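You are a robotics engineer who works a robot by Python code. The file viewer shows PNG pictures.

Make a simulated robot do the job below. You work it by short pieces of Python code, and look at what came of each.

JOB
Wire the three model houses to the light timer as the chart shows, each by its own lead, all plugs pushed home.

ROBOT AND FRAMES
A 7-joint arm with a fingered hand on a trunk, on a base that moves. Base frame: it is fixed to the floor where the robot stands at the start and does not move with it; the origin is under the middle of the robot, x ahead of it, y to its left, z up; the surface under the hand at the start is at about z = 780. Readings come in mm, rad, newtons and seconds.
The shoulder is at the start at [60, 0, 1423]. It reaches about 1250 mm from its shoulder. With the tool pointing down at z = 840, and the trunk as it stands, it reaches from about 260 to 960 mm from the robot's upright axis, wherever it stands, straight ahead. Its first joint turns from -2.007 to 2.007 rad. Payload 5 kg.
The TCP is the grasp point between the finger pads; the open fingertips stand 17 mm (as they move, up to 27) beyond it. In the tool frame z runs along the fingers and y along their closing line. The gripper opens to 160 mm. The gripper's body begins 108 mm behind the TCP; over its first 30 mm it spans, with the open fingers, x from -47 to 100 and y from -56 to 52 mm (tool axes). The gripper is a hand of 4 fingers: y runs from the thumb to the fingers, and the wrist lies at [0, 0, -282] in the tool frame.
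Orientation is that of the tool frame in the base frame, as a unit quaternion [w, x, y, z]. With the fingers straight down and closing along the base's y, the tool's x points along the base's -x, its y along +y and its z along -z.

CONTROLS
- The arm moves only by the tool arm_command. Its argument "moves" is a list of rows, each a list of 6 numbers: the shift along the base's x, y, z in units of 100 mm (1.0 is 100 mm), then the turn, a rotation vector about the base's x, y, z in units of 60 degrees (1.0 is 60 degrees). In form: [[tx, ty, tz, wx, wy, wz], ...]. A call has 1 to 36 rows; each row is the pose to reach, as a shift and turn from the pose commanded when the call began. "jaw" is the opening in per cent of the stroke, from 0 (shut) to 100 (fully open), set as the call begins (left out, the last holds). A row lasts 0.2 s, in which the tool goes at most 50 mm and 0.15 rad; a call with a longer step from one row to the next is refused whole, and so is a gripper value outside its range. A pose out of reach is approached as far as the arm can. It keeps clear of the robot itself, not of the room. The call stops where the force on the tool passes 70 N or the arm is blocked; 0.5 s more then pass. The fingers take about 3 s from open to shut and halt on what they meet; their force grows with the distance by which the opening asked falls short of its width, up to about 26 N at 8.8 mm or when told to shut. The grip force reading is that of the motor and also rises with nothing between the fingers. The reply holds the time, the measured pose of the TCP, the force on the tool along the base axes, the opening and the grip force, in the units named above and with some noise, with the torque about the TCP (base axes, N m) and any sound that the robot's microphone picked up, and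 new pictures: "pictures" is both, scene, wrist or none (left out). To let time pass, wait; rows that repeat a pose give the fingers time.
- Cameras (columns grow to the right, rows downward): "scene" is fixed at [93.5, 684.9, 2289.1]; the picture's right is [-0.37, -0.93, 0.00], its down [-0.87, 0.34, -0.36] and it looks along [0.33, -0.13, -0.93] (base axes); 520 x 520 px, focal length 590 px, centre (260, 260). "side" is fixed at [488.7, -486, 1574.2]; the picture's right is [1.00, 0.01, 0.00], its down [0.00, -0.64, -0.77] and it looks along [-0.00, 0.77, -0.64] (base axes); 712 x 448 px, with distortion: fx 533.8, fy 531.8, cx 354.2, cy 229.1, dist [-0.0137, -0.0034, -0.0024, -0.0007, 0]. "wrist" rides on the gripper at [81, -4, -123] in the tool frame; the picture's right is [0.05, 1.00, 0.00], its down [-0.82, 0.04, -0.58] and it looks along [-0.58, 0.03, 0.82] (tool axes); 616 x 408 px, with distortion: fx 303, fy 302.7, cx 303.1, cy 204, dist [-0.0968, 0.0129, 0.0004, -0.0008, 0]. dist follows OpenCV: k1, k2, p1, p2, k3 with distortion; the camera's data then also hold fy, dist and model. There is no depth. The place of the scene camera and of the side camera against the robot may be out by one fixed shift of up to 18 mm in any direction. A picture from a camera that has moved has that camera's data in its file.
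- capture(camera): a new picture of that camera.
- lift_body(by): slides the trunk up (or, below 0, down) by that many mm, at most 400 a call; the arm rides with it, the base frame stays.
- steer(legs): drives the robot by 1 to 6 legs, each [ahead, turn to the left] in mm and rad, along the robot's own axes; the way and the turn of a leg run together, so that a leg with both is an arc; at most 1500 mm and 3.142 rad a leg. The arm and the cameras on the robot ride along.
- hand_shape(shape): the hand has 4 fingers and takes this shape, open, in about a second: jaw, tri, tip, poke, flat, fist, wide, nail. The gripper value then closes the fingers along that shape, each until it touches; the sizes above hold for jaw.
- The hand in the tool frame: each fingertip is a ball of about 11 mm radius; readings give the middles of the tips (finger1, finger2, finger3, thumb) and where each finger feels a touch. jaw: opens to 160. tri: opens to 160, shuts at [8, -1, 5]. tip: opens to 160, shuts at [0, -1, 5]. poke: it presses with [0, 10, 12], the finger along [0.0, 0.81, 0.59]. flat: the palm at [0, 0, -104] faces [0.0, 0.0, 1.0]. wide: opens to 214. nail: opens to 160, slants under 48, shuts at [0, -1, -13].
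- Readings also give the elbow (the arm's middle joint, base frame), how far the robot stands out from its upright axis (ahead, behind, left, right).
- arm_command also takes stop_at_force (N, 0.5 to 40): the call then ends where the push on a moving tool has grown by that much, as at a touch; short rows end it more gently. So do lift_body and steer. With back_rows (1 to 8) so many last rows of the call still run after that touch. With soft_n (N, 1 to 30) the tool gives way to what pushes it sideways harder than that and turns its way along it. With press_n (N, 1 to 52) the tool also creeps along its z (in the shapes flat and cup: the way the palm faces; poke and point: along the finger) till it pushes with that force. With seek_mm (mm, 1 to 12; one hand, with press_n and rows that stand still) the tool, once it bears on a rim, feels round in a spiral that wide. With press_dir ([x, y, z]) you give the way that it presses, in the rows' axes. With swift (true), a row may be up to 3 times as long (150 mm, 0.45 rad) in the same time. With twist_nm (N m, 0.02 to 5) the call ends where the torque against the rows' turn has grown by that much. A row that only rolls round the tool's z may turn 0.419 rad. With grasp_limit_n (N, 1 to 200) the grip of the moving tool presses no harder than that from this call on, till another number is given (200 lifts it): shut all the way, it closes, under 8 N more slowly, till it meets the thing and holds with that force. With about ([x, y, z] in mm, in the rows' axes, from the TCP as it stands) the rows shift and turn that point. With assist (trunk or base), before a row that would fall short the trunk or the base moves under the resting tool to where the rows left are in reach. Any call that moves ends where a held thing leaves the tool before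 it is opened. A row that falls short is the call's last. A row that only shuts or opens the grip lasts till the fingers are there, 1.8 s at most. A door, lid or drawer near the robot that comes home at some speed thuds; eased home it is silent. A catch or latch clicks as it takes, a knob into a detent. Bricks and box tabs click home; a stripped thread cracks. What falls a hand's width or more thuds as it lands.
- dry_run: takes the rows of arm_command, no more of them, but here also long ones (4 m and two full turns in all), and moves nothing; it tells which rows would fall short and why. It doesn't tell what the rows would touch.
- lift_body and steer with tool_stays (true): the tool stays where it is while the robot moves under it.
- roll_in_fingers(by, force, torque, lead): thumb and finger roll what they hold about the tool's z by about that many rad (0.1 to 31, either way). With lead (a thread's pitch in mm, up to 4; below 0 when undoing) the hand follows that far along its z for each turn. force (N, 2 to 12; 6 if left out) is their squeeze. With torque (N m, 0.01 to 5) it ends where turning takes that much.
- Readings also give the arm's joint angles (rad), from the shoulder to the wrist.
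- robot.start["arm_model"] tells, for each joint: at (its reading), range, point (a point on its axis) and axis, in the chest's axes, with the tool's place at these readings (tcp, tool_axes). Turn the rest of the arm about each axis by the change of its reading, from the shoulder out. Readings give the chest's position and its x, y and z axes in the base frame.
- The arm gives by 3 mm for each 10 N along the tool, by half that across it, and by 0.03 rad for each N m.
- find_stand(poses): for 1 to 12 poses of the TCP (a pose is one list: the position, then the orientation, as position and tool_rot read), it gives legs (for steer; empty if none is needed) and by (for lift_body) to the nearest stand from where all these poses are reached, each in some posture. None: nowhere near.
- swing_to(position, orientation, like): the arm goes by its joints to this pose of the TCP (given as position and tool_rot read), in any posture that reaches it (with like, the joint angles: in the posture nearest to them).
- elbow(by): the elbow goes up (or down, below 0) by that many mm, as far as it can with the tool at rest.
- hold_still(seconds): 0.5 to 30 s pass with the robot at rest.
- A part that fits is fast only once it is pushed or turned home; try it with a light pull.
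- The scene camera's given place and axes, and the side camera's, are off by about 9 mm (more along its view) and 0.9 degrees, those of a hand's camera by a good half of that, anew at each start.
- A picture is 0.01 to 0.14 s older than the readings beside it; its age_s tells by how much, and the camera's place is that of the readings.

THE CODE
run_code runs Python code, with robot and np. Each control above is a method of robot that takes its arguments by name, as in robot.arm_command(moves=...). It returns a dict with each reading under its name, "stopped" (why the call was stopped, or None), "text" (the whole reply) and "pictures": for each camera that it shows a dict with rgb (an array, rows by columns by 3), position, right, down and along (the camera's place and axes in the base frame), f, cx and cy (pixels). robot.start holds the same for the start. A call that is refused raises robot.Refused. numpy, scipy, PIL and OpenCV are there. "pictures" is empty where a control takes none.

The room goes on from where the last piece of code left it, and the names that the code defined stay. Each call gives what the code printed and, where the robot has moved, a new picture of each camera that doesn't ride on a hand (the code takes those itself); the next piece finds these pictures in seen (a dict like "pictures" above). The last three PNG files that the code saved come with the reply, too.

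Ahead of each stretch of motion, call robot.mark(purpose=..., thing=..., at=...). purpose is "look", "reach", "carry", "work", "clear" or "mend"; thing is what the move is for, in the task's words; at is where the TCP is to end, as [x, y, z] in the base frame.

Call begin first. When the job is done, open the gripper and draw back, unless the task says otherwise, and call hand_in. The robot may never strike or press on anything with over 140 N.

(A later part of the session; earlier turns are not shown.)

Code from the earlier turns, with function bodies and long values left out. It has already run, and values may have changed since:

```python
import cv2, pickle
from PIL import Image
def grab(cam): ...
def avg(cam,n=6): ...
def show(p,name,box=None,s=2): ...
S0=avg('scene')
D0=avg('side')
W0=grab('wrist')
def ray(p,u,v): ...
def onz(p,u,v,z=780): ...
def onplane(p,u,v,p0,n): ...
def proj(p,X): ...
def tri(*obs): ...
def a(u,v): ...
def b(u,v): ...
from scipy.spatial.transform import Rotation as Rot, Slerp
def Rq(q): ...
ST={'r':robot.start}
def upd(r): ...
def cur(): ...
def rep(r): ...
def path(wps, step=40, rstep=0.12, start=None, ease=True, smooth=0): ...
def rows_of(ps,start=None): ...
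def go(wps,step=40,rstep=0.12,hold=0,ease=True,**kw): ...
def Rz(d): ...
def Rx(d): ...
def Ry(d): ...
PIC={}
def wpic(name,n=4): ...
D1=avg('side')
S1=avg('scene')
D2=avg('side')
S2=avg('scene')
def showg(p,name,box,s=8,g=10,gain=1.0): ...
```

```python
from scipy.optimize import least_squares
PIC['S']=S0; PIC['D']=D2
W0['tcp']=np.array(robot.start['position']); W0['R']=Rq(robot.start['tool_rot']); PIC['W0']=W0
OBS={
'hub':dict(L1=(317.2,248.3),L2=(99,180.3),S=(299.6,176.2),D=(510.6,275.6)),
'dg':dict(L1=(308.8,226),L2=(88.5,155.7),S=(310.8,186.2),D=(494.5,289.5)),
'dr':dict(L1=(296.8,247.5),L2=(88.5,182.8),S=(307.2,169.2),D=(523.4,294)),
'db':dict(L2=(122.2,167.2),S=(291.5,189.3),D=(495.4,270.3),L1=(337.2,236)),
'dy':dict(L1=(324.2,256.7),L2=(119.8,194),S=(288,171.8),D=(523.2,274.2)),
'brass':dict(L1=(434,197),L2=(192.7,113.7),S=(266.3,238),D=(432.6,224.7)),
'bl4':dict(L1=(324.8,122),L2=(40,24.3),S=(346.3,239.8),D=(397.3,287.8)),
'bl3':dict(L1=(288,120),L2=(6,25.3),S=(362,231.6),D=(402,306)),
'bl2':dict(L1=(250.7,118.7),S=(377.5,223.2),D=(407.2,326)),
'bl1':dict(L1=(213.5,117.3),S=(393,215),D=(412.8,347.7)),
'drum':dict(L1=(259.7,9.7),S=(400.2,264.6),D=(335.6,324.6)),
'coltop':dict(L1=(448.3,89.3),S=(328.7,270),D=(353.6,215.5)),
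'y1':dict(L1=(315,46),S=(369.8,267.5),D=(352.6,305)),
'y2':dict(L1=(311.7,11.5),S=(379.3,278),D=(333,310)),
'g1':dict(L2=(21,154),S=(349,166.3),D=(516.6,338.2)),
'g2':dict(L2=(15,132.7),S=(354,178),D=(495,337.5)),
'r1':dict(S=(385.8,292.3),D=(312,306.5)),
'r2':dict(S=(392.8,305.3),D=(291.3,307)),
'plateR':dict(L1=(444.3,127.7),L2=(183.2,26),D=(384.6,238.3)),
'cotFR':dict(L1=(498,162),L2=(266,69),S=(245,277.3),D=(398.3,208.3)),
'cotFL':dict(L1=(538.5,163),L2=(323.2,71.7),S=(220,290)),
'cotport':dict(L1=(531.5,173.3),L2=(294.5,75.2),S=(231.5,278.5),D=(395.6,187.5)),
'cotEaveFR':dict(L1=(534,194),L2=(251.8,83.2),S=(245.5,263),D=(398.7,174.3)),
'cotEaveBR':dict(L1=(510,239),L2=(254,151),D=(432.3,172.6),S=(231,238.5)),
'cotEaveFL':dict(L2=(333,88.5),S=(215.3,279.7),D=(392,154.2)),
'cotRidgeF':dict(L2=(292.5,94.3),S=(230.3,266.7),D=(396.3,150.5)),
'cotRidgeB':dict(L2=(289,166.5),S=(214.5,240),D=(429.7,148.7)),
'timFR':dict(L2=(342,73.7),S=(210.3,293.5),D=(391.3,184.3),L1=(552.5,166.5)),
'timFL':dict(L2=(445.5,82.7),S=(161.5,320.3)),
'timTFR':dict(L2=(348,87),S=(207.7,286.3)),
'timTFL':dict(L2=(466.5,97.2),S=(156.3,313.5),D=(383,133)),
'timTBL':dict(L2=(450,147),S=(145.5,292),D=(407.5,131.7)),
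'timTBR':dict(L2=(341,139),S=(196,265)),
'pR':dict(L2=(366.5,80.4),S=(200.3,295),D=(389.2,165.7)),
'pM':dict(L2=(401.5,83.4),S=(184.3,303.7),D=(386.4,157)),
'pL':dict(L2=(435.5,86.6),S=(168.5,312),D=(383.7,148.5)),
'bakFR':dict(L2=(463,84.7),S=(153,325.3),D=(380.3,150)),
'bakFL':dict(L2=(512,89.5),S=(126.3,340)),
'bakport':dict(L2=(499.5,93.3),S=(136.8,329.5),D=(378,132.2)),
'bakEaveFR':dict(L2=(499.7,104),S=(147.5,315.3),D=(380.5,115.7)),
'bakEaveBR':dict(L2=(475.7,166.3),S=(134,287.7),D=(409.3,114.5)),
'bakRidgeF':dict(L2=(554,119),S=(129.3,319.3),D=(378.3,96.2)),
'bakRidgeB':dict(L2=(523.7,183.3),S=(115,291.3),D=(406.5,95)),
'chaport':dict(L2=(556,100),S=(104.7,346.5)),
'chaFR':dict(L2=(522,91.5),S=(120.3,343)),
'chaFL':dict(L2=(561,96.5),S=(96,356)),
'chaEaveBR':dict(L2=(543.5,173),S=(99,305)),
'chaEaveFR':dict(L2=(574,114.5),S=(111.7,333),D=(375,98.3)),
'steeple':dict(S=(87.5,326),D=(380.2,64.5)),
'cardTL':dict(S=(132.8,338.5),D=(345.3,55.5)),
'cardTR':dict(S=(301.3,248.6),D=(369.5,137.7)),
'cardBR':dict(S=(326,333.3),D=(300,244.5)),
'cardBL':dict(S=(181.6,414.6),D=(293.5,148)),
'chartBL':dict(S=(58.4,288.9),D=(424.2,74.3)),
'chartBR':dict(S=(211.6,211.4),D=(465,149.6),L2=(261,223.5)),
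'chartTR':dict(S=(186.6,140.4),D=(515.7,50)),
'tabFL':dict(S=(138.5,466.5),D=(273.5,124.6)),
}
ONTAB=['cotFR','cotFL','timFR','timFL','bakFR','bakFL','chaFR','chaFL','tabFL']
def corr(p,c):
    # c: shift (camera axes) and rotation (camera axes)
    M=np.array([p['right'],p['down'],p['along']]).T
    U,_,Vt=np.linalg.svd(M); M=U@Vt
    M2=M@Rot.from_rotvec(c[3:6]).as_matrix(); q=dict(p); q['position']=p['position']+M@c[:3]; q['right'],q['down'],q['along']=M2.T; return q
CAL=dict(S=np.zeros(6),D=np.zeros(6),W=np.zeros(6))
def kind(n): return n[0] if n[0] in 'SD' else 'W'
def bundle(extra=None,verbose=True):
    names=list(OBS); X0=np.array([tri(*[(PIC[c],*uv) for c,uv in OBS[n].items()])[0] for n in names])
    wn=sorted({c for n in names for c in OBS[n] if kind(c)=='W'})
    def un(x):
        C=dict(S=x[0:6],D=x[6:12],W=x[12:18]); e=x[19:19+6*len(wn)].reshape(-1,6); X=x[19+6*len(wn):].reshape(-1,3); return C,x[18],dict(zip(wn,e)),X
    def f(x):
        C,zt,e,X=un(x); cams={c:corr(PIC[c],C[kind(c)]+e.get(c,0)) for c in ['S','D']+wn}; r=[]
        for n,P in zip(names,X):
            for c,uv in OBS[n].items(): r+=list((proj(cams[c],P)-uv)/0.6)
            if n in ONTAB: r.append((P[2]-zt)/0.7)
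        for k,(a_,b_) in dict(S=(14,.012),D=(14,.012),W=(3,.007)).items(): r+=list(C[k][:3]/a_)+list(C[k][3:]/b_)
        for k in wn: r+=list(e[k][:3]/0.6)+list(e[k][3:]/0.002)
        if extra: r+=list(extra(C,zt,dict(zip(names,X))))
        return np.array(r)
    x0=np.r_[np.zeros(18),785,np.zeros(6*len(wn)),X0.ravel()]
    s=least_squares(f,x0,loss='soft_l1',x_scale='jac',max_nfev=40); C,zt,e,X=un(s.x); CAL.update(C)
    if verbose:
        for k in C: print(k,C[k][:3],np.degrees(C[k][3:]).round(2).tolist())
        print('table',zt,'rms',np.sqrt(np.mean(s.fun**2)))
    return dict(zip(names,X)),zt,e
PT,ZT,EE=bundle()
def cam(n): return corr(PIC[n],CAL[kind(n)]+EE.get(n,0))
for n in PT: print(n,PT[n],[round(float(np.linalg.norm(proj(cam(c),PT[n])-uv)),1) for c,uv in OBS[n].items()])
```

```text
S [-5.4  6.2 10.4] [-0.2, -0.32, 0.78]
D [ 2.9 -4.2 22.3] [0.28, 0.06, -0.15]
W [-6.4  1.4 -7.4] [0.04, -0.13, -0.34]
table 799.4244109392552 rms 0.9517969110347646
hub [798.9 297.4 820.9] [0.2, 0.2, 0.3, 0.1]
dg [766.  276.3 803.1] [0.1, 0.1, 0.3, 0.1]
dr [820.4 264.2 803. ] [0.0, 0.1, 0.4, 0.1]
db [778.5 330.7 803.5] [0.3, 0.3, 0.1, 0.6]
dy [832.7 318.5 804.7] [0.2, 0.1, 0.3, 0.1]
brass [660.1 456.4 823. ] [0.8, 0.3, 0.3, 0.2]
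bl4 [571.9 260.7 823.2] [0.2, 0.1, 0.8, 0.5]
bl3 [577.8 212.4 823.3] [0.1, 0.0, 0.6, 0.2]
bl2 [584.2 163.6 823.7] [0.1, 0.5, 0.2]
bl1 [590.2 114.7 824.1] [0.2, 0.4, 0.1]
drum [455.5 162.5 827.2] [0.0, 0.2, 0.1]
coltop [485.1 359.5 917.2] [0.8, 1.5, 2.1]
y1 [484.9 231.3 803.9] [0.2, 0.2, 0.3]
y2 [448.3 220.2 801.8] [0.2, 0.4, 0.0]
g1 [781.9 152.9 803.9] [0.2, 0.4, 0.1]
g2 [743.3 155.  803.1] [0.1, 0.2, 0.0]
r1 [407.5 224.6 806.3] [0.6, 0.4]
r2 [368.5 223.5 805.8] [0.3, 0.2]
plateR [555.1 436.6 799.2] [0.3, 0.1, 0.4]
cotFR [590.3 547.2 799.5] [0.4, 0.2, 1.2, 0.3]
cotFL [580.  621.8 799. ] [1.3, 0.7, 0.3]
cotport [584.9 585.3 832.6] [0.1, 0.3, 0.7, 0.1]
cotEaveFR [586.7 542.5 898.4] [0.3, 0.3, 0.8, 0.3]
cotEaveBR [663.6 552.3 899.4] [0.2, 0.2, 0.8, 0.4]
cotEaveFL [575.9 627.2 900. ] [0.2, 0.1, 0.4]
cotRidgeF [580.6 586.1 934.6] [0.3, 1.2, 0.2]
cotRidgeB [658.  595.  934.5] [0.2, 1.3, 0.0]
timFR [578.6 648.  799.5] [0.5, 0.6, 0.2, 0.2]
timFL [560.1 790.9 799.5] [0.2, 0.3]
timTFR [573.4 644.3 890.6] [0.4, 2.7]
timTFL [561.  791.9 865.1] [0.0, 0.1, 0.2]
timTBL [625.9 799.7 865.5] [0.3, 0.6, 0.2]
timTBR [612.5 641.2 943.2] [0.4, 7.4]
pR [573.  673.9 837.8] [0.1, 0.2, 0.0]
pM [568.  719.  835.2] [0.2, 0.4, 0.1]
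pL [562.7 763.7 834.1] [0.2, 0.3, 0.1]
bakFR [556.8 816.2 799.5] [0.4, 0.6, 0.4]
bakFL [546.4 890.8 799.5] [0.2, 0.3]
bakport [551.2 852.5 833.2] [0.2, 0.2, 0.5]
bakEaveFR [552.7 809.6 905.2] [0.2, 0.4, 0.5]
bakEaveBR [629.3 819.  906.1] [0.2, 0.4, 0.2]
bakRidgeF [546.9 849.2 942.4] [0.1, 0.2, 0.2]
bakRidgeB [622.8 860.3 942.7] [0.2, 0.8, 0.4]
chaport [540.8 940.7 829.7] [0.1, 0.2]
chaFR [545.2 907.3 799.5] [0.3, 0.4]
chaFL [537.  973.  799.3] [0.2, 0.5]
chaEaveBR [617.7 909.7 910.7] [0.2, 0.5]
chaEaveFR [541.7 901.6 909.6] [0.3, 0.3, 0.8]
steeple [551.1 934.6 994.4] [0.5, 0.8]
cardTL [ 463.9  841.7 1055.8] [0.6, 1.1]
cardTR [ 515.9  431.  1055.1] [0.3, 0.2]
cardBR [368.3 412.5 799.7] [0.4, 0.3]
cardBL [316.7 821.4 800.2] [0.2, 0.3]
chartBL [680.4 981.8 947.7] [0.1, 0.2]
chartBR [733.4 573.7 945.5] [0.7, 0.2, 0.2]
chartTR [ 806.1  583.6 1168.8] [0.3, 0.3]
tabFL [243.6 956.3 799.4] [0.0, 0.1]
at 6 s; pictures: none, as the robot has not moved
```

```python
for k in ['timTFR','timTBR']: OBS.pop(k)
showg(PIC['L2'],'a',(0,140,616,408),2,g=20,gain=1.8); showg(D1,'b',(295,0,435,210),6,gain=1.7); showg(S2,'c',(145,140,265,295),8,gain=1.2)
```

```text
at 6 s; pictures: a.png, b.png, c.png
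```

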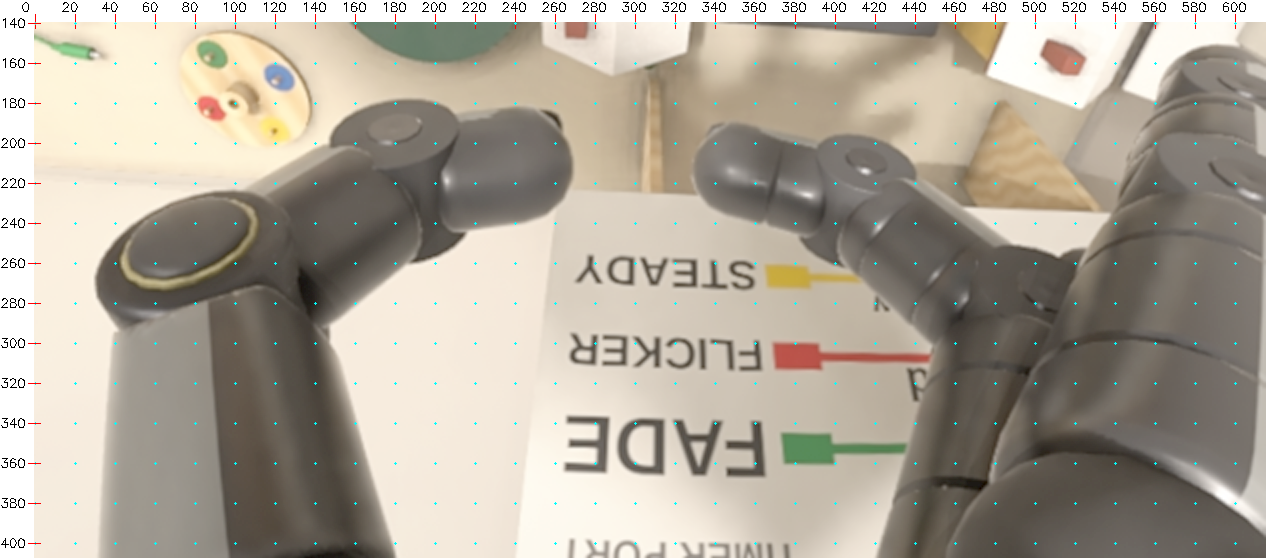

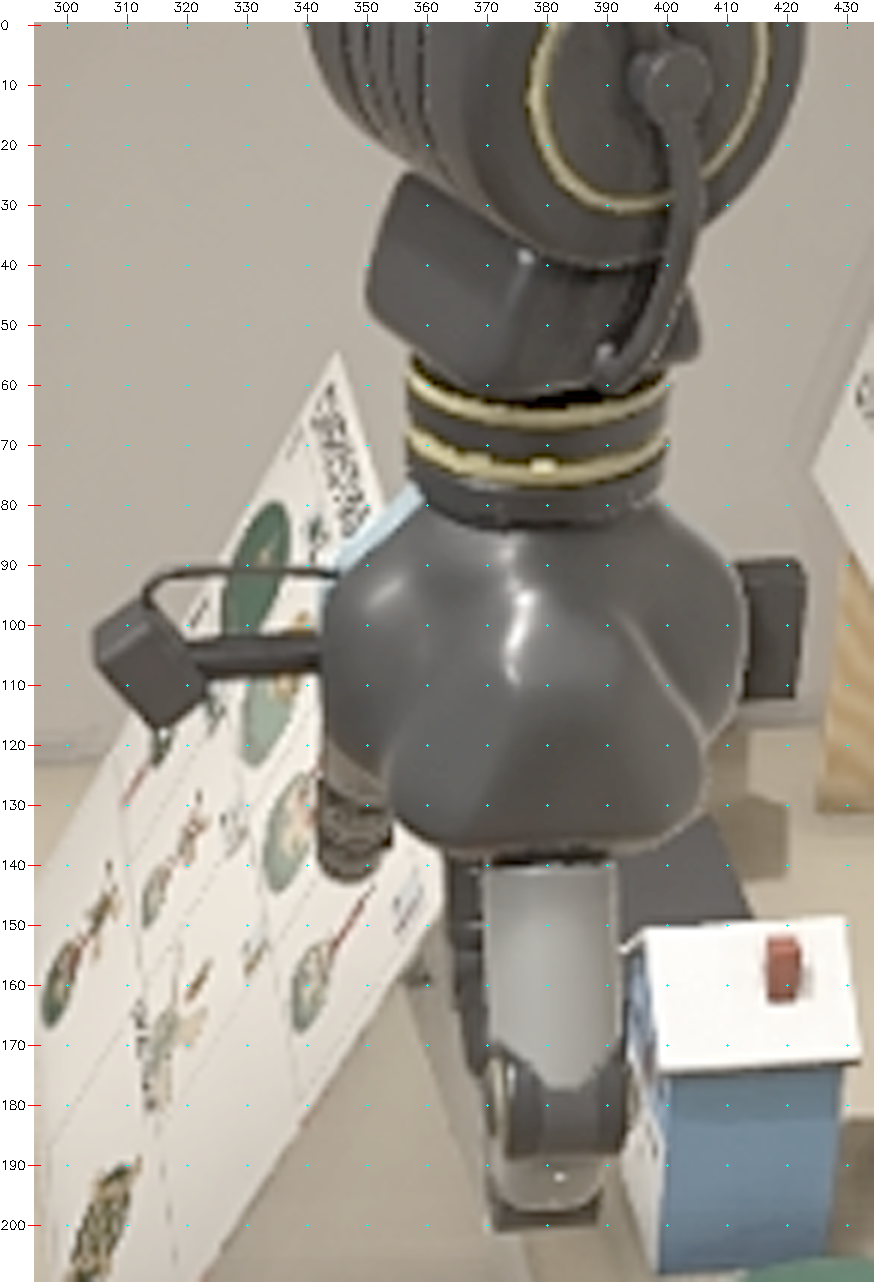

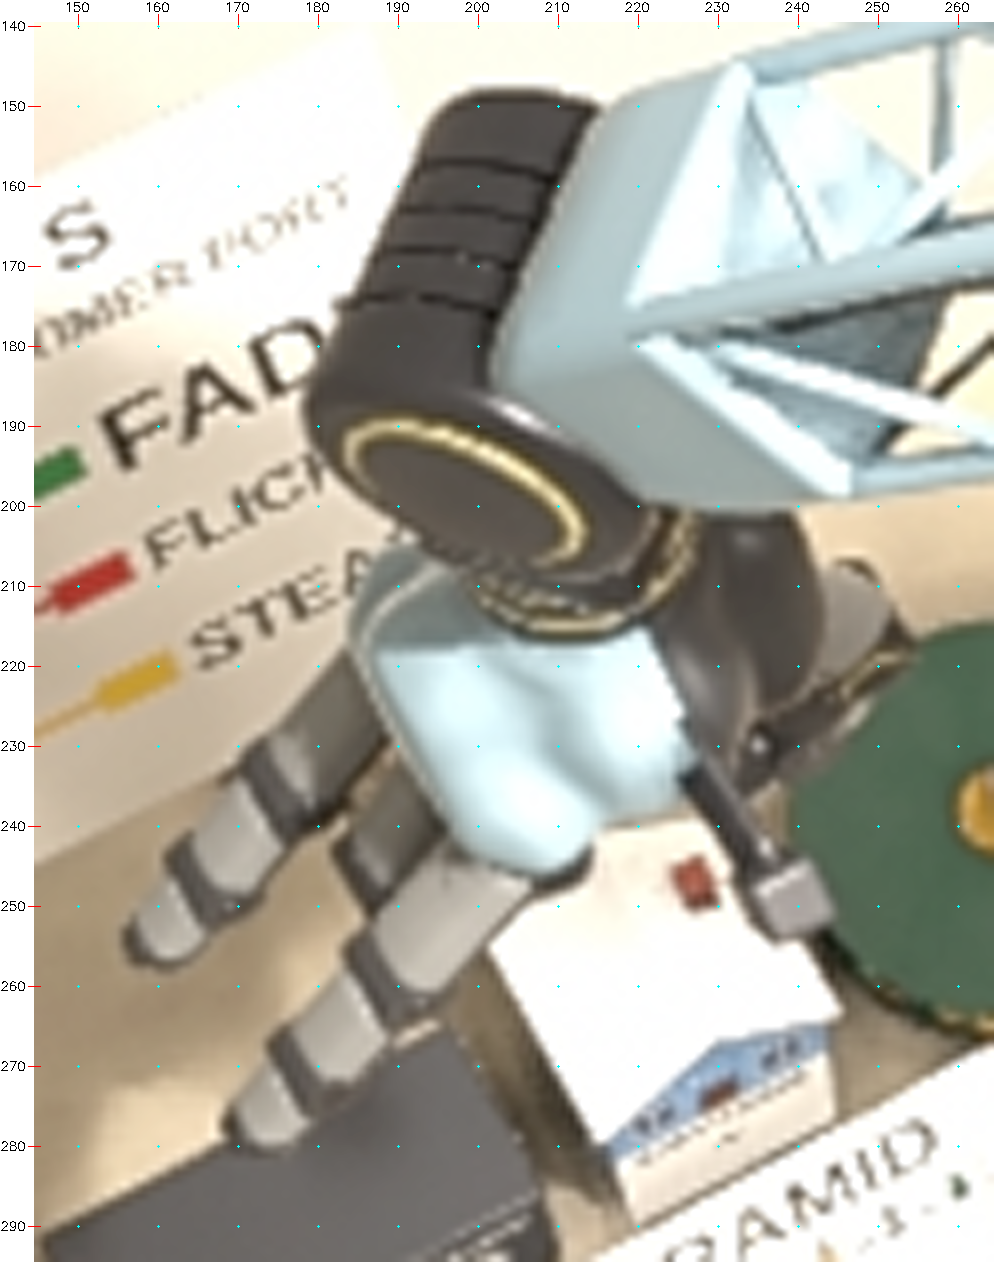

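```python
showg(D0,'a',(320,150,560,448),4,gain=1.7); showg(S1,'b',(320,115,450,245),9,gain=1.2); showg(W0,'c',(0,100,616,408),2,g=20,gain=1.8)
```

```text
at 6 s; pictures: a.png, b.png, c.png
```

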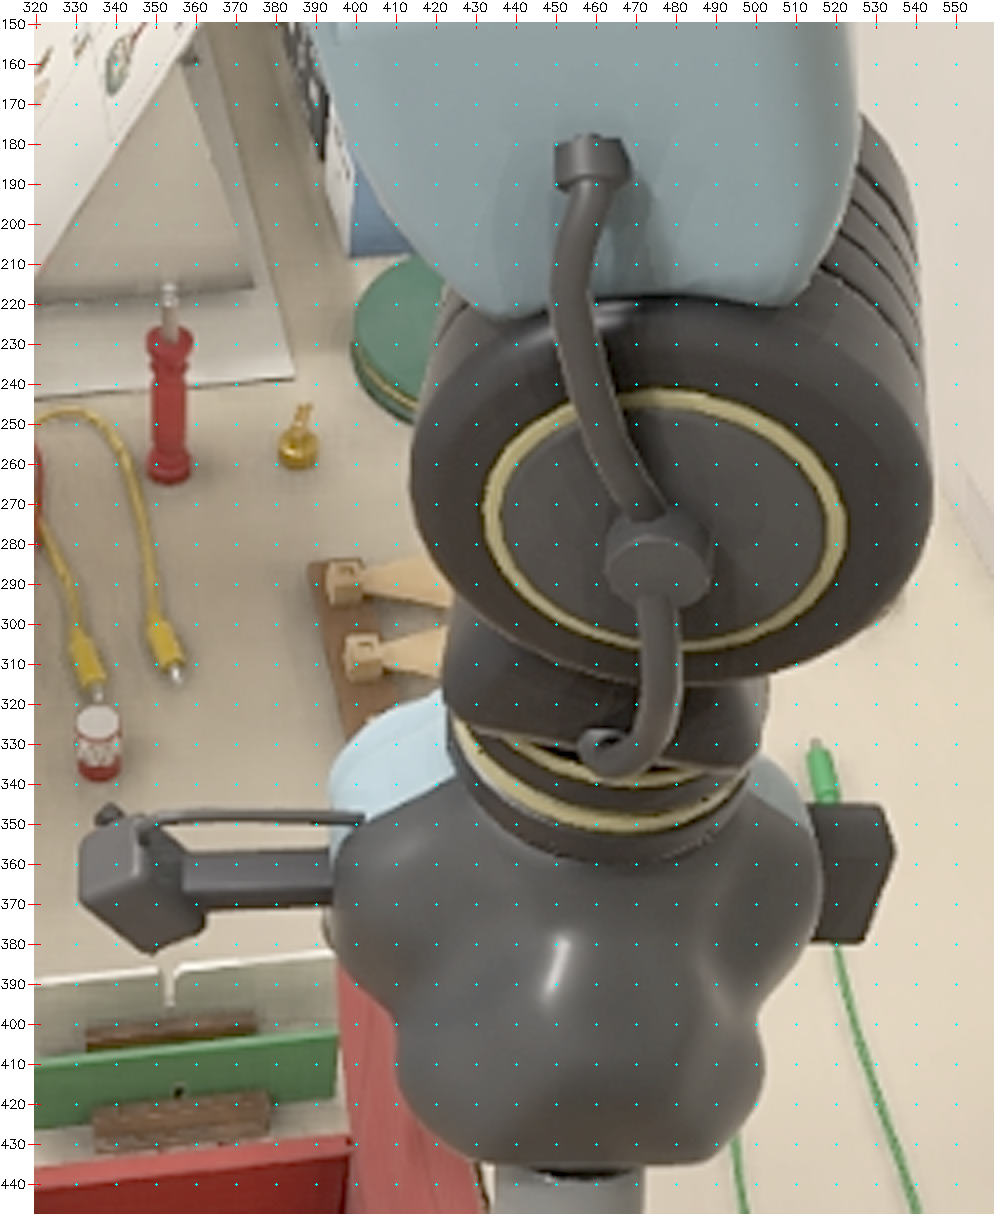

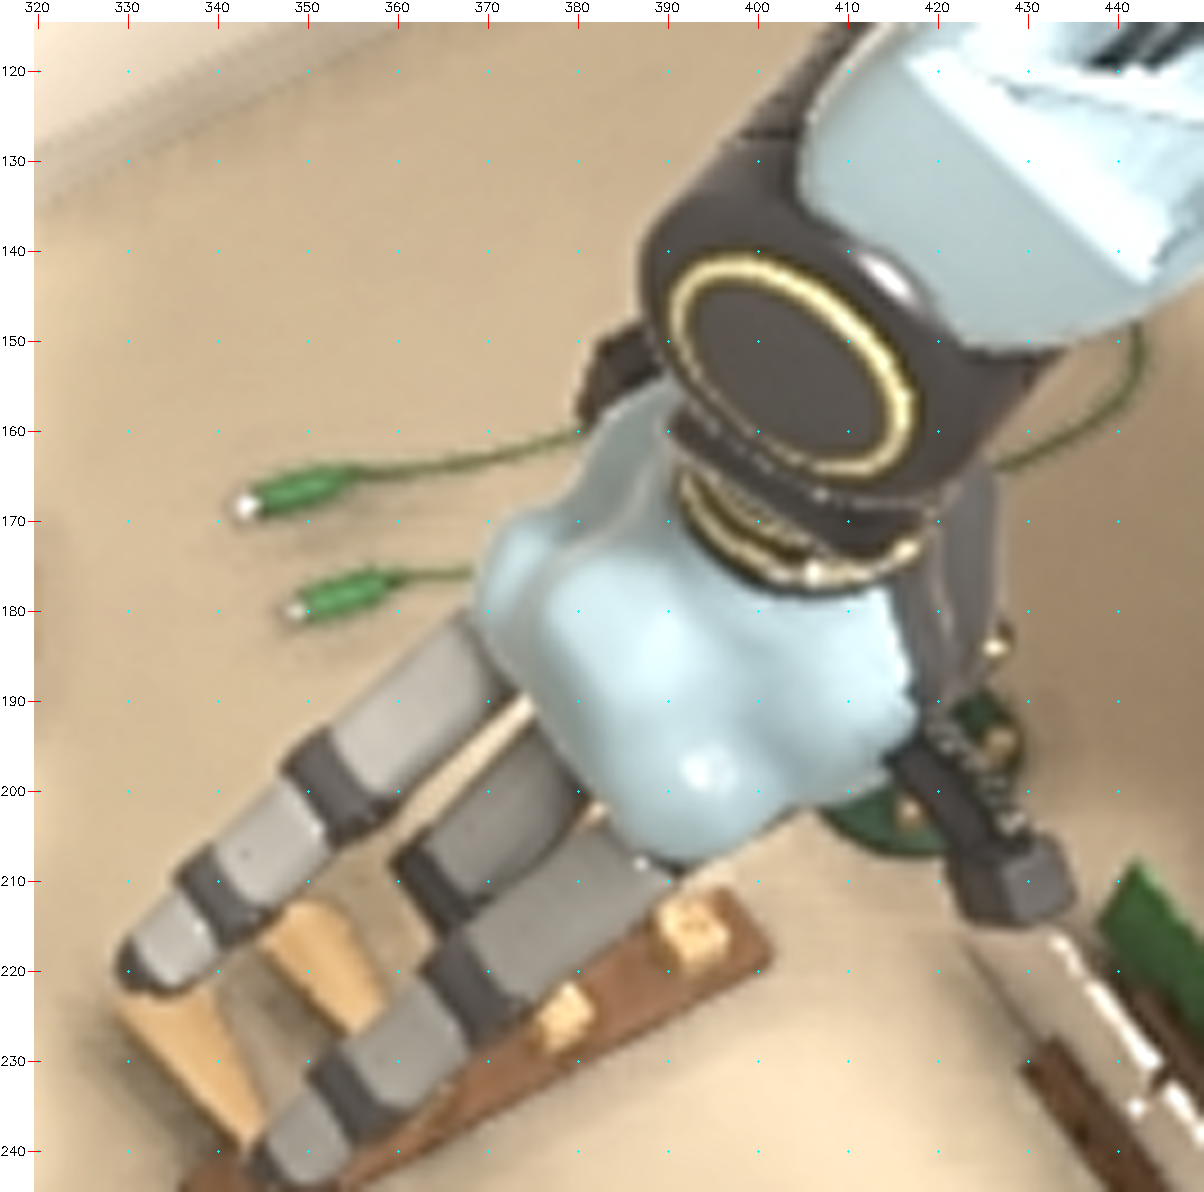

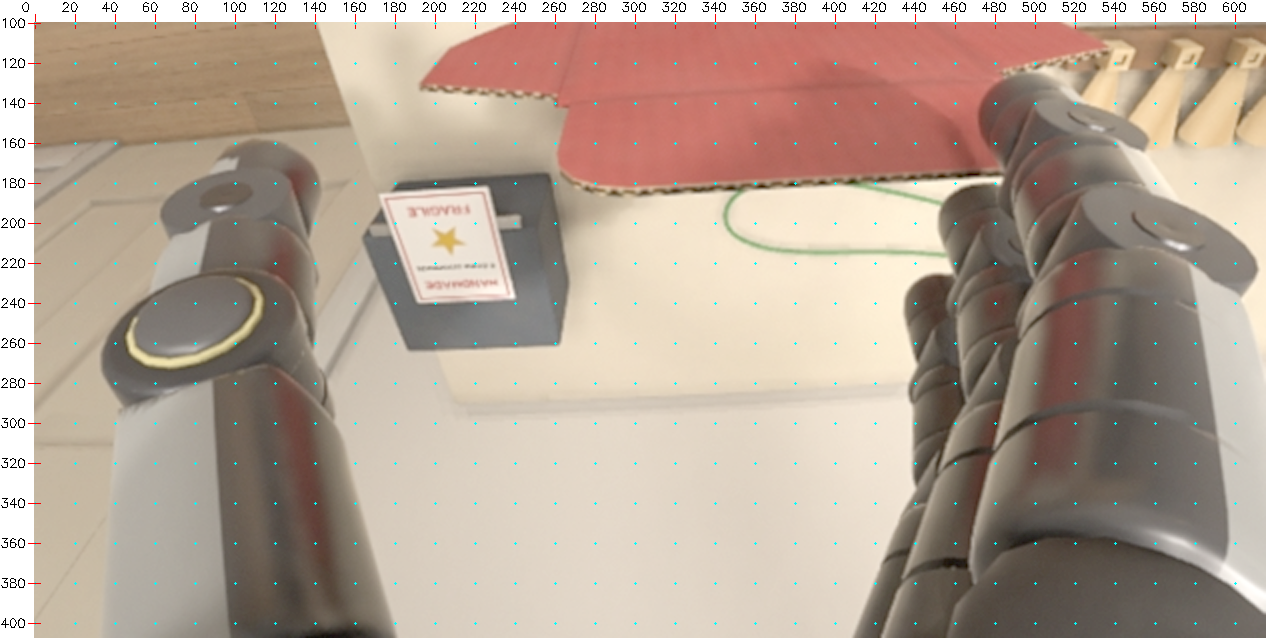

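```python
def toolcam(p):
    Ri=p['R'].inv(); q=dict(p); q['position']=Ri.apply(p['position']-p['tcp'])
    for k in ['right','down','along']: q[k]=Ri.apply(p[k])
    return q
TC=toolcam(PIC['L2']); print(TC['position'],TC['right'].tolist(),TC['down'].tolist(),TC['along'].tolist())
ex=np.array([1.,0,0])
for n,u,v,x in [('th mid',76,250,17),('th dip',180,193,15),('f2 dip',415,209,13),('f2 pip',507,272,14),('f1 pip',603,217,45),('f1 dip',597,169,43),('open th mid',80,250,17),('open th dip',95,186,15),('open f1 pip',567,203,45),('open f1 dip',528,149,43),('thball',239.5,211,0),('f2ball',353,214,0),('th outer',30,267,15),('nail',262,190,14),('nail2',337,196,11)]:
    print(n,onplane(TC,u,v,[x,0,0],ex))
print(ST['r']['fingertips'])
for t in ST['r']['fingertips']: print(proj(TC,t))
for t in robot.start['fingertips']: print(proj(TC,t))
ANG=7.3; nn=np.array([np.cos(np.radians(ANG)),np.sin(np.radians(ANG)),0]); ll=np.array([-nn[1],nn[0],0])
def nl(p): return np.array([p@nn,p@ll,p[2]])
showg(D2,'a',(40,270,280,330),6,gain=1.5); showg(S0,'b',(130,440,220,520),10); showg(D2,'c',(260,100,440,140),8,gain=1.5)
```

```text
[  82.2   -3.5 -123.9] [0.05024930117128055, 0.9986961889887233, 0.0021586642162499427] [-0.8141405904597734, 0.04218616901076092, -0.5790944621648593] [-0.5785169272734182, 0.027399632837450585, 0.8152830827255622]
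th mid [ 17.  -69.5 -61.2]
th dip [ 15.  -49.1 -25.2]
f2 dip [ 13.   45.1 -26.6]
f2 pip [ 14.   65.7 -60.8]
f1 pip [ 45.   71.3 -71.6]
f1 dip [ 43.   98.9 -40.6]
open th mid [ 17.  -68.2 -61.1]
open th dip [ 15.  -86.1 -22.6]
open f1 pip [ 45.   64.9 -66.1]
open f1 dip [ 43.   79.6 -28.4]
thball [  0.  -28.1 -15.6]
f2ball [  0.   23.2 -14.3]
th outer [ 15.  -81.5 -67.5]
nail [ 14.  -17.2 -19.1]
nail2 [ 11.   14.4 -16.6]
[[30.9, 125.1, -15.9], [-0.3, 23.1, -10.9], [-29.8, 124.9, -14.5], [-0.2, -26.5, -13.9]]
[588.8 169.3]
[351.7 210.1]
[525.3 264.2]
[243.7 209.3]
[493.  142.8]
[470.  194.2]
[452.4 236.7]
[123.3 181.6]
at 6 s; pictures: a.png, b.png, c.png
```

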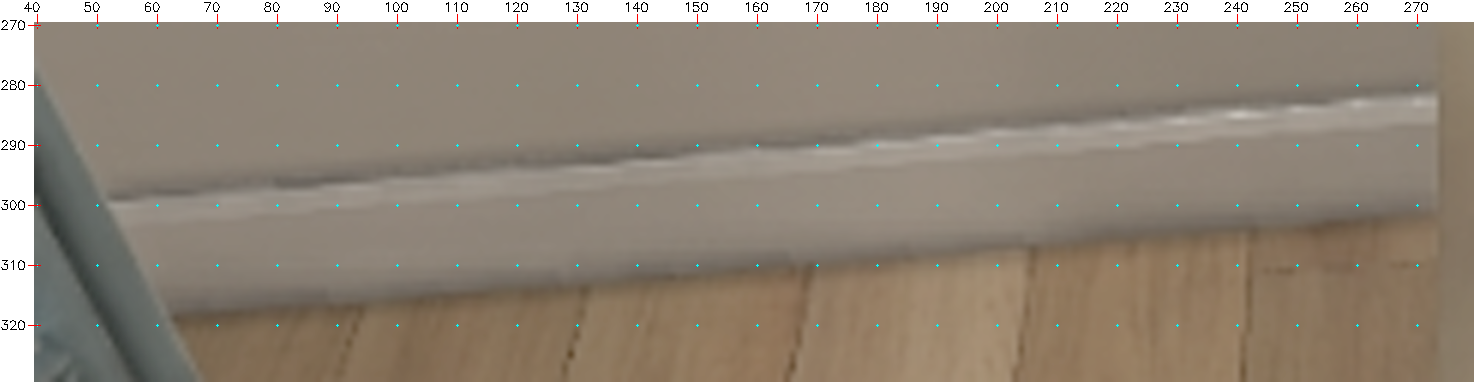

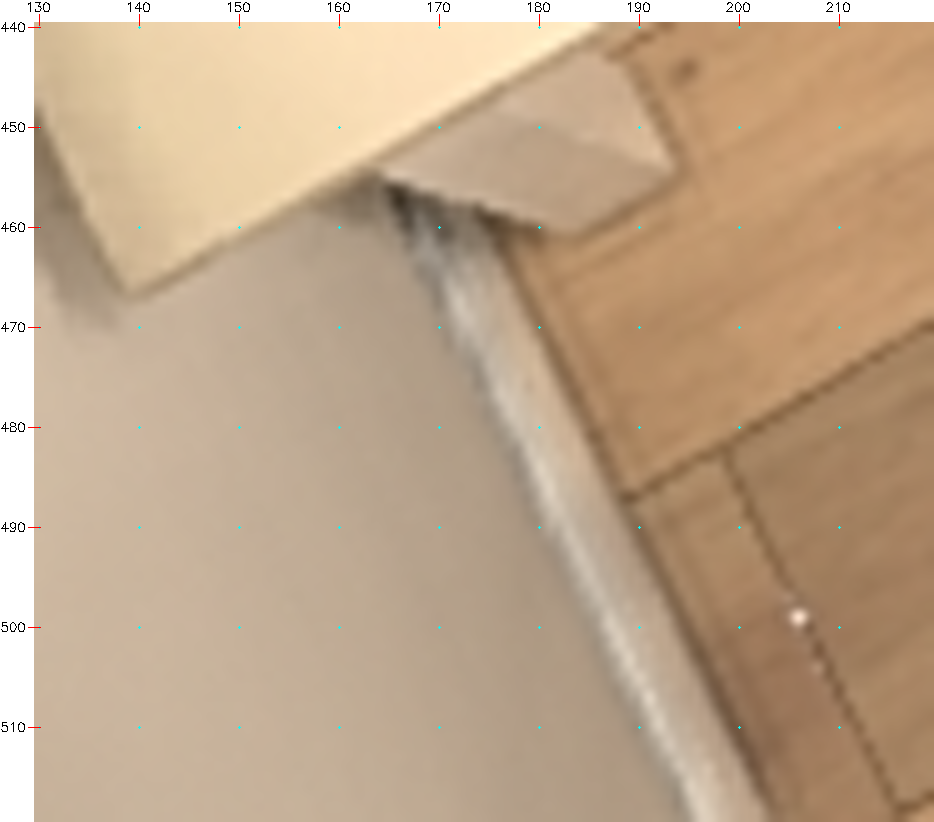

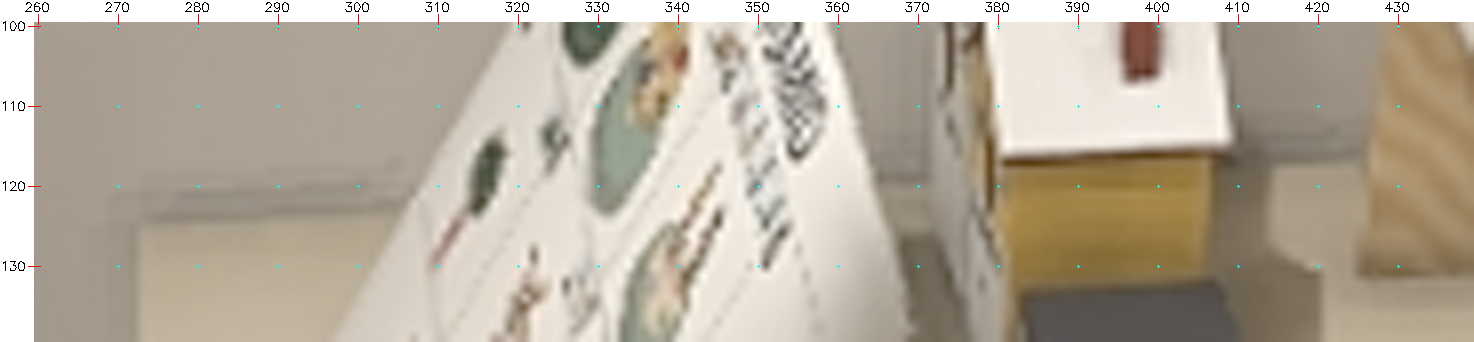

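```python
OBS['floor1']=dict(S=(216,518.3),D=(241.7,310.8))
PIC['D0']=D0
TIPS=[([0,22.5,-11.7],(353,214)),([0,-26.5,-13.9],(239.5,211)),([0.3,-93,4],(116,183)),([30,90.2,6.7],(496,147))]
def extra(C,zt,X):
    r=[X['floor1'][2]/1.0]
    c=corr(TC,C['W'])
    for t,uv in TIPS: r+=list((proj(c,t)-uv)/2.5)
    return r
PT,ZT,EE=bundle(extra)
for n in ['cotport','pR','pM','pL','bakport','chaport','chaFL','cotFR','timFL','cardTL','cardTR','cardBL','cardBR','plateR','tabFL','y1','y2','r1','r2','g1','g2','coltop','drum','steeple','hub','brass','chartBL','chartBR','chartTR','floor1']: print(n,nl(PT[n]))
S=cam('S');D=cam('D')
for uv in [(189,487.5),(203,519),(177,463)]: print('bb S',nl(onz(S,*uv,0)))
for uv in [(100,316),(270,301.5)]: print('bb D',nl(onz(D,*uv,0)))
for z in [70,80,90,100]:
    print(z,nl(onz(S,195,519,z)),nl(onz(S,180,488,z)),nl(onz(D,100,297,z)),nl(onz(D,270,281.3,z)))
for uv in [(472,58),(256,167),(410,316)]: print('tab edge',nl(onz(S,*uv,ZT)))
for uv in [(507,196),(550,272)]: print('back edge',nl(onz(D,*uv,ZT)))
for uv in [(572,99),(603,31)]: print('left edge',nl(onz(cam('L2'),*uv,ZT)))
for uv in [(247,18),(444,34),(499,50)]: print('gusset',nl(onz(cam('L2'),*uv,ZT)))
```

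```text
S [-5.6  8.2  9.3] [-0.24, -0.41, 0.84]
D [ 1.2 -4.9 23.4] [0.15, 0.11, -0.09]
W [-3.  -0.3 -4.1] [0.14, -0.06, -0.31]
table 794.1816556942175 rms 0.8971025509652604
cotport [654.8 509.1 827.8]
pR [654.4 598.9 832.6]
pM [655.2 644.5 829.8]
pL [655.7 689.8 828.5]
bakport [655.7 779.9 827.5]
chaport [656.5 868.9 824.5]
chaFL [656.8 901.6 794.1]
cotFR [655.3 470.6 794.4]
timFL [656.4 717.1 794.3]
cardTL [ 567.3  779.8 1051.1]
cardTR [ 566.1  364.5 1051.5]
cardBL [418.2 778.9 794.3]
cardBR [416.9 365.3 794.7]
plateR [606.  365.2 794.5]
tabFL [362.6 922.5 794.1]
y1 [509.9 170.4 799. ]
y2 [472.  164.1 796.9]
r1 [431.8 173.5 801.6]
r2 [392.8 177.4 801. ]
g1 [795.4  54.3 798.6]
g2 [757.3  61.3 797.9]
coltop [526.6 297.8 912.9]
drum [471.8 105.8 822.5]
steeple [666.2 861.4 989.1]
hub [830.7 195.7 815.7]
brass [713.  371.4 818.1]
chartBL [801.1 892.  942. ]
chartBR [800.9 478.4 941. ]
chartTR [ 874.4  478.9 1165.2]
floor1 [167.7 892.4   0.3]
bb S [305.8 927.7   0. ]
bb S [188.6 932.1   0. ]
bb S [402.  927.7   0. ]
bb D [-375.   952.6    0. ]
bb D [275.3 953.4   0. ]
70 [201.9 948.1  70. ] [316. 948.  70.] [-362.2  985.6   70. ] [282.2 996.   70. ]
80 [201.8 946.9  80. ] [315.4 946.8  80. ] [-356.9  975.5   80. ] [283.2 985.8  80. ]
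90 [201.7 945.6  90. ] [314.8 945.6  90. ] [-351.6  965.4   90. ] [284.1 975.7  90. ]
100 [201.6 944.4 100. ] [314.2 944.3 100. ] [-346.3  955.3  100. ] [285.1 965.5 100. ]
tab edge [ 927.1 -479.3  794.2]
tab edge [927.6 282.1 794.2]
tab edge [347.2 152.8 794.2]
back edge [930.9 488.  794.2]
back edge [928.  216.9 794.2]
left edge [658.3 921.4 794.2]
left edge [563.9 920.3 794.2]
gusset [594.8 446.9 794.2]
gusset [595.8 697.8 794.2]
gusset [606.7 778.9 794.2]
at 6 s; pictures: none, as the robot has not moved
```

```python
def W(n,l,z): return n*nn+l*ll+np.array([0,0,z])
def projN(p,X):
    X=X-p['position']; zz=X@p['along']; x=X@p['right']/zz; y=X@p['down']/zz
    if 'dist' in p:
        k1,k2,p1,p2,k3=p['dist']; r=x*x+y*y; f=1+k1*r+k2*r*r+k3*r**3
        x,y=x*f+2*p1*x*y+p2*(r+2*x*x),y*f+p1*(r+2*y*y)+2*p2*x*y
    return p['f']*x+p['cx'],p.get('fy',p['f'])*y+p['cy']
def face(p,l0,l1,z0,z1,n=656,s=6):
    L,Z=np.meshgrid(np.arange(l1,l0,-1/s),np.arange(z1,z0,-1/s))
    X=n*nn+L[...,None]*ll+Z[...,None]*np.array([0,0,1.]); u,v=projN(p,X)
    return cv2.remap(p['rgb'],u.astype(np.float32),v.astype(np.float32),cv2.INTER_CUBIC)
Image.fromarray(np.vstack([face(cam(k),560,730,790,866) for k in ['L2','S']])).save('a.png')
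```

```text
at 6 s; pictures: a.png
```

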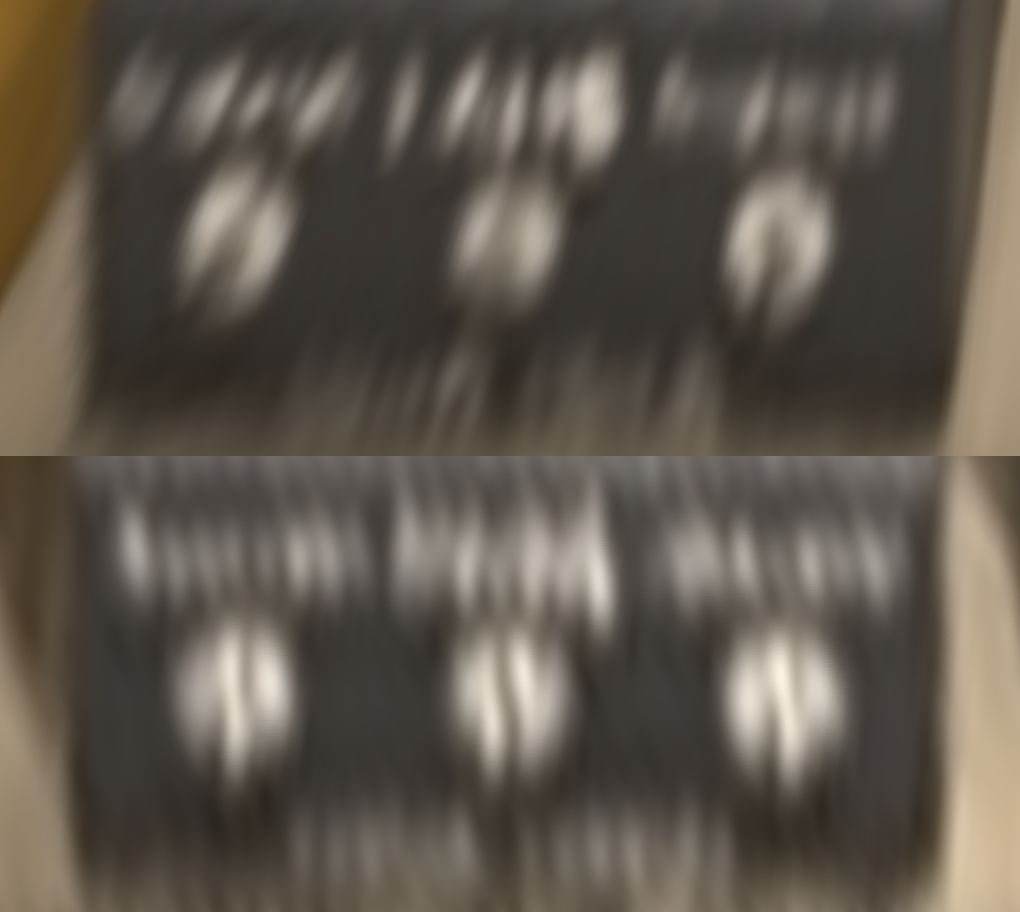

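```python
ZT0=794.5
# table frame: (n,l,h)
def T(p): p=np.asarray(p,float); return np.stack([p@nn,p@ll,p[...,2]-ZT0],-1)
def B(q): return q[0]*nn+q[1]*ll+np.array([0,0,q[2]+ZT0])
def caps(a_,b_,ra,rb,tag):
    a_,b_=np.array(a_,float),np.array(b_,float); k=max(2,int(np.linalg.norm(b_-a_)/7)+1)
    return [(*(a_+(b_-a_)*t),ra+(rb-ra)*t,tag) for t in np.linspace(0,1,k)]
def chain(ps,tag):
    o=[]
    for p,q in zip(ps,ps[1:]): o+=caps(p[:3],q[:3],p[3],q[3],tag)
    return o
def rbox(lo,hi,r,tag):
    g=[np.linspace(l+r,h-r,max(2,int((h-l-2*r)/10)+1)) for l,h in zip(lo,hi)]
    return [(x,y,z,r,tag) for x in g[0] for y in g[1] for z in g[2] if x in (g[0][0],g[0][-1]) or y in (g[1][0],g[1][-1]) or z in (g[2][0],g[2][-1])]
def mkhand(th=None,f2=None):
    o=chain(th or [(0,-38,-115,17),(0,-55,-57,16),(0,-36,-15,14.5),(0,-19,4,13)],'thumb')+chain(f2 or [(0,35,-118,14),(0,52,-55,13),(0,35,-12,12),(0,17,6,11)],'f2')
    for s,t in((1,'f1'),(-1,'f3')): o+=chain([(30*s,35,-118,15),(30*s,72,-70,14),(30*s,100,-39,13),(30*s,124,-14,11)],t)
    o+=rbox((-50,-42,-170),(50,53,-106),18,'body')+rbox((-38,-58,-145),(38,-20,-104),15,'mound')+rbox((-70,-12,-150),(-45,12,-112),5,'bracket')
    o+=caps((50,-4,-130),(85,-4,-128),8,8,'cam')+[(92,-4,-128,19,'cam')]+caps((0,0,-170),(0,0,-210),31,31,'ring')+caps((0,0,-228),(0,0,-245),36,36,'yoke')+[(0,0,-282,58,'wrist')]
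    return np.array([x[:4] for x in o]),np.array([x[4] for x in o])
HAND,HTAG=mkhand()
def sbox(P,lo,hi):
    c=(np.array(lo)+hi)/2; q=np.abs(P-c)-(np.array(hi)-c); return np.linalg.norm(np.maximum(q,0),axis=-1)+np.minimum(q.max(-1),0)
def spoly(Q,V):
    V=np.array(V,float); d=np.full(len(Q),1e9); pos=np.ones(len(Q),bool); neg=pos.copy()
    for a_,b_ in zip(V,np.roll(V,-1,0)):
        e=b_-a_; w=Q-a_; t=np.clip(w@e/(e@e),0,1); d=np.minimum(d,np.linalg.norm(w-t[:,None]*e,axis=1)); c=e[0]*w[:,1]-e[1]*w[:,0]; pos&=c>=0; neg&=c<=0
    return np.where(pos|neg,-d,d)
def sprism(P,V,ax,lo,hi):
    d=spoly(P[:,[i for i in range(3) if i!=ax]],V); e=np.abs(P[:,ax]-(lo+hi)/2)-(hi-lo)/2
    return np.hypot(np.maximum(d,0),np.maximum(e,0))+np.minimum(np.maximum(d,e),0)
def scyl(P,n,l,r,h):
    d=np.hypot(P[:,0]-n,P[:,1]-l)-r; e=P[:,2]-h; return np.hypot(np.maximum(d,0),np.maximum(e,0))+np.minimum(np.maximum(d,e),0)
PORT=dict(cot=509,pR=599,pM=644.5,pL=690,bak=779.5,cha=868); HP=33; NF=655.5
def env(P,shift=0,card=True):
    E={}
    E['table']=sbox(P,(352,-480,-40),(928,922,0)); E['wall']=np.minimum(945-P[:,1],950-P[:,0])
    for nme,l,w,he,hr in(('cot',509,38,99,136),('bak',779.5,38,105,143),('cha',868,34,110,145)):
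        E[nme]=np.minimum(sbox(P,(NF,l-w,0),(NF+70,l+w,he)),sprism(P,[(l-w-5,he-3),(l-w-5,he),(l,hr),(l+w+5,he),(l+w+5,he-3)],0,NF-4,NF+74))
    E['steeple']=sbox(P,(657,858,100),(677,878,190)); E['chim']=np.minimum(sbox(P,(699,483,100),(711,495,142)),sbox(P,(695,752,100),(707,764,148)))
    E['timer']=sbox(P,(NF,572,0),(722,717,66))
    E['chart']=sprism(P,[(801,147),(874,371),(877,371),(804,147)],1,478,892)
    E['disc']=scyl(P,713,371,72,25); E['column']=scyl(P,527,298,12,119); E['finial']=scyl(P,597,279,11,45); E['drum']=scyl(P,472,106,12,29)
    if card:
        Q=P+[shift,0,0]
        E['card']=sprism(Q,[(417,0),(566,257),(570,255),(421,0)],1,364,780)
        E['gusset']=np.minimum(*[sprism(Q,[(420,0),(597,0),(535,198)],1,l-2,l+2) for l in(447,698)])
    return E
Rtab=Rz(ANG)
def Rins(pitch,roll,side=1,yaw=0):
    # table-frame rotation of tool; side=1: camera on house side (spare fingers right). roll>0: wrist leans left
    R0=Rot.from_matrix(np.diag([side,-side,-1.]))
    return Rz(yaw)*Rx(-roll)*Ry(-pitch)*R0
PINCH=np.array([0,-1,5.])
def clear(pin,R,shift=0,card=True,skip=(),full=False):
    P=R.apply(HAND[:,:3]-PINCH)+pin; E=env(P,shift,card); best=[]
    for k,d in E.items():
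        if k in skip: continue
        d=d-HAND[:,3]; i=d.argmin(); best.append((round(float(d[i]),1),k,str(HTAG[i])))
    best.sort(); return best if full else best[0]
def score(port,pitch,roll,side,shift,card=True,g=21,yaw=0):
    R=Rins(pitch,roll,side,yaw)
    return min(clear(np.array([NF-u,PORT[port],HP]),R,shift,card) for u in(g,g+12))
import time; t0=time.time()
for shift in(0,45,95):
    for port in PORT:
        res=[(score(port,p,r,s,shift),p,r,s) for s in(1,-1) for p in(-5,0,5,10,15,20,25,35,45,55) for r in np.arange(-10,60,5)*s]
        res.sort(key=lambda x:-x[0][0]); print(shift,port,[(x[0],x[1],int(x[2]),x[3]) for x in res[:2]])
print(time.time()-t0)
```

```text
0 cot [((4.6, 'cot', 'f2'), 0, 5, 1), ((4.0, 'cot', 'f2'), 0, 10, 1)]
0 pR [((-4.8, 'cot', 'f1'), -5, 45, 1), ((-5.4, 'gusset', 'bracket'), 0, 45, 1)]
0 pM [((-8.4, 'bak', 'mound'), 0, 30, 1), ((-9.2, 'bak', 'mound'), -5, 30, 1)]
0 pL [((-3.1, 'card', 'yoke'), 5, 10, 1), ((-3.4, 'timer', 'f1'), 0, 10, 1)]
0 bak [((3.5, 'cha', 'mound'), 10, 15, 1), ((2.6, 'gusset', 'f3'), 15, 20, 1)]
0 cha [((7.0, 'wall', 'thumb'), 55, 0, 1), ((4.1, 'wall', 'thumb'), 55, 5, 1)]
45 cot [((8.2, 'cot', 'thumb'), 10, -5, 1), ((8.2, 'cot', 'thumb'), 10, 0, 1)]
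45 pR [((8.2, 'cot', 'mound'), 10, -15, -1), ((2.4, 'cot', 'mound'), 5, -15, -1)]
45 pM [((-2.9, 'card', 'wrist'), 10, 35, 1), ((-4.7, 'card', 'wrist'), 10, 30, 1)]
45 pL [((5.3, 'table', 'thumb'), 35, 45, 1), ((4.6, 'bak', 'mound'), 10, 15, 1)]
45 bak [((8.8, 'bak', 'thumb'), 55, 25, 1), ((8.8, 'bak', 'thumb'), 55, 30, 1)]
45 cha [((7.0, 'wall', 'thumb'), 55, 0, 1), ((4.1, 'wall', 'thumb'), 55, 5, 1)]
95 cot [((8.3, 'cot', 'thumb'), 15, -5, 1), ((8.3, 'cot', 'thumb'), 15, 0, 1)]
95 pR [((8.3, 'timer', 'thumb'), 15, -15, -1), ((8.3, 'timer', 'thumb'), 15, -20, -1)]
95 pM [((7.8, 'bak', 'f3'), 15, -35, -1), ((3.5, 'cot', 'body'), 15, -40, -1)]
95 pL [((8.3, 'timer', 'thumb'), 15, 15, 1), ((8.3, 'timer', 'thumb'), 15, 20, 1)]
95 bak [((8.8, 'bak', 'thumb'), 55, 25, 1), ((8.8, 'bak', 'thumb'), 55, 30, 1)]
95 cha [((7.0, 'wall', 'thumb'), 55, 0, 1), ((4.1, 'wall', 'thumb'), 55, 5, 1)]
47.7907919883728
at 6 s; pictures: none, as the robot has not moved
```

```python
def Rb(R): return Rtab*R
def Rt(R): return Rtab.inv()*R
p,R=cur(); print(T(p))
robot.mark(purpose='look',thing='pyramid card in front of the ports',at=list(B((601,500,233))))
r=go([(B((625,505,250)),None),(B((616,500,233)),None)],step=25)
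r=go([(B((601,500,233)),None)],step=1,ease=False,stop_at_force=3); print(r['text']); print(T(cur()[0]))
D3=avg('side'); S3=avg('scene'); L3=wpic('L3')
show(np.hstack([D2['rgb'][40:260,280:400],D3['rgb'][40:260,280:400]]),'a',s=4); show(L3,'b')
```

```text
[656.1 530.7 300.1]
t 8.0 pos [547.7, 575.2, 1027.9] F [0.9, 1.0, 0.2] T [0.0, -0.01, 0.0] open 26.0 ff 0.0 stop None
t 11.7 pos [534.3, 571.5, 1025.6] F [1.4, 0.4, 0.3] T [0.01, 0.04, -0.14] open 26.0 ff 0.1 stop None
time: 11.7
position: [534.3, 571.5, 1025.6]
tool_rot: [0.002, -0.061, 0.998, 0.002]
wrist_force: [1.4, 0.4, 0.3]
torque: [0.01, 0.04, -0.14]
opening: 26.0
finger_force: 0.1
shape: nail
fingertips: [[29.9, 123.6, -14.6], [-0.3, 23.1, -10.9], [-29.8, 124.9, -14.5], [-0.2, -26.5, -13.9]]
touch: [[40.2, 120.2, -20.1], -, -, -]
joint angles: [-0.892, 0.99, -0.019, 1.539, 0.03, 0.604, -0.838]
elbow: [339.0, 342.6, 1660.9]
joints allow a turn about the tool's z of: [4.538, -2.967]
trunk travel left (down, up): [-778.0, 212.0]
robot x, y, heading: [0.0, -0.6, 0.002]
stands out: [601.0, 310.0, 716.0, 350.0]
chest position: [-0.2, -0.7, 1422.7]
chest axes: [[1.0, -0.0007, -0.0001], [0.0007, 1.0, -0.0004], [0.0001, 0.0004, 1.0]]
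[602.6 499.  231.1]
at 12 s; pictures: scene, side, a.png, b.png
```

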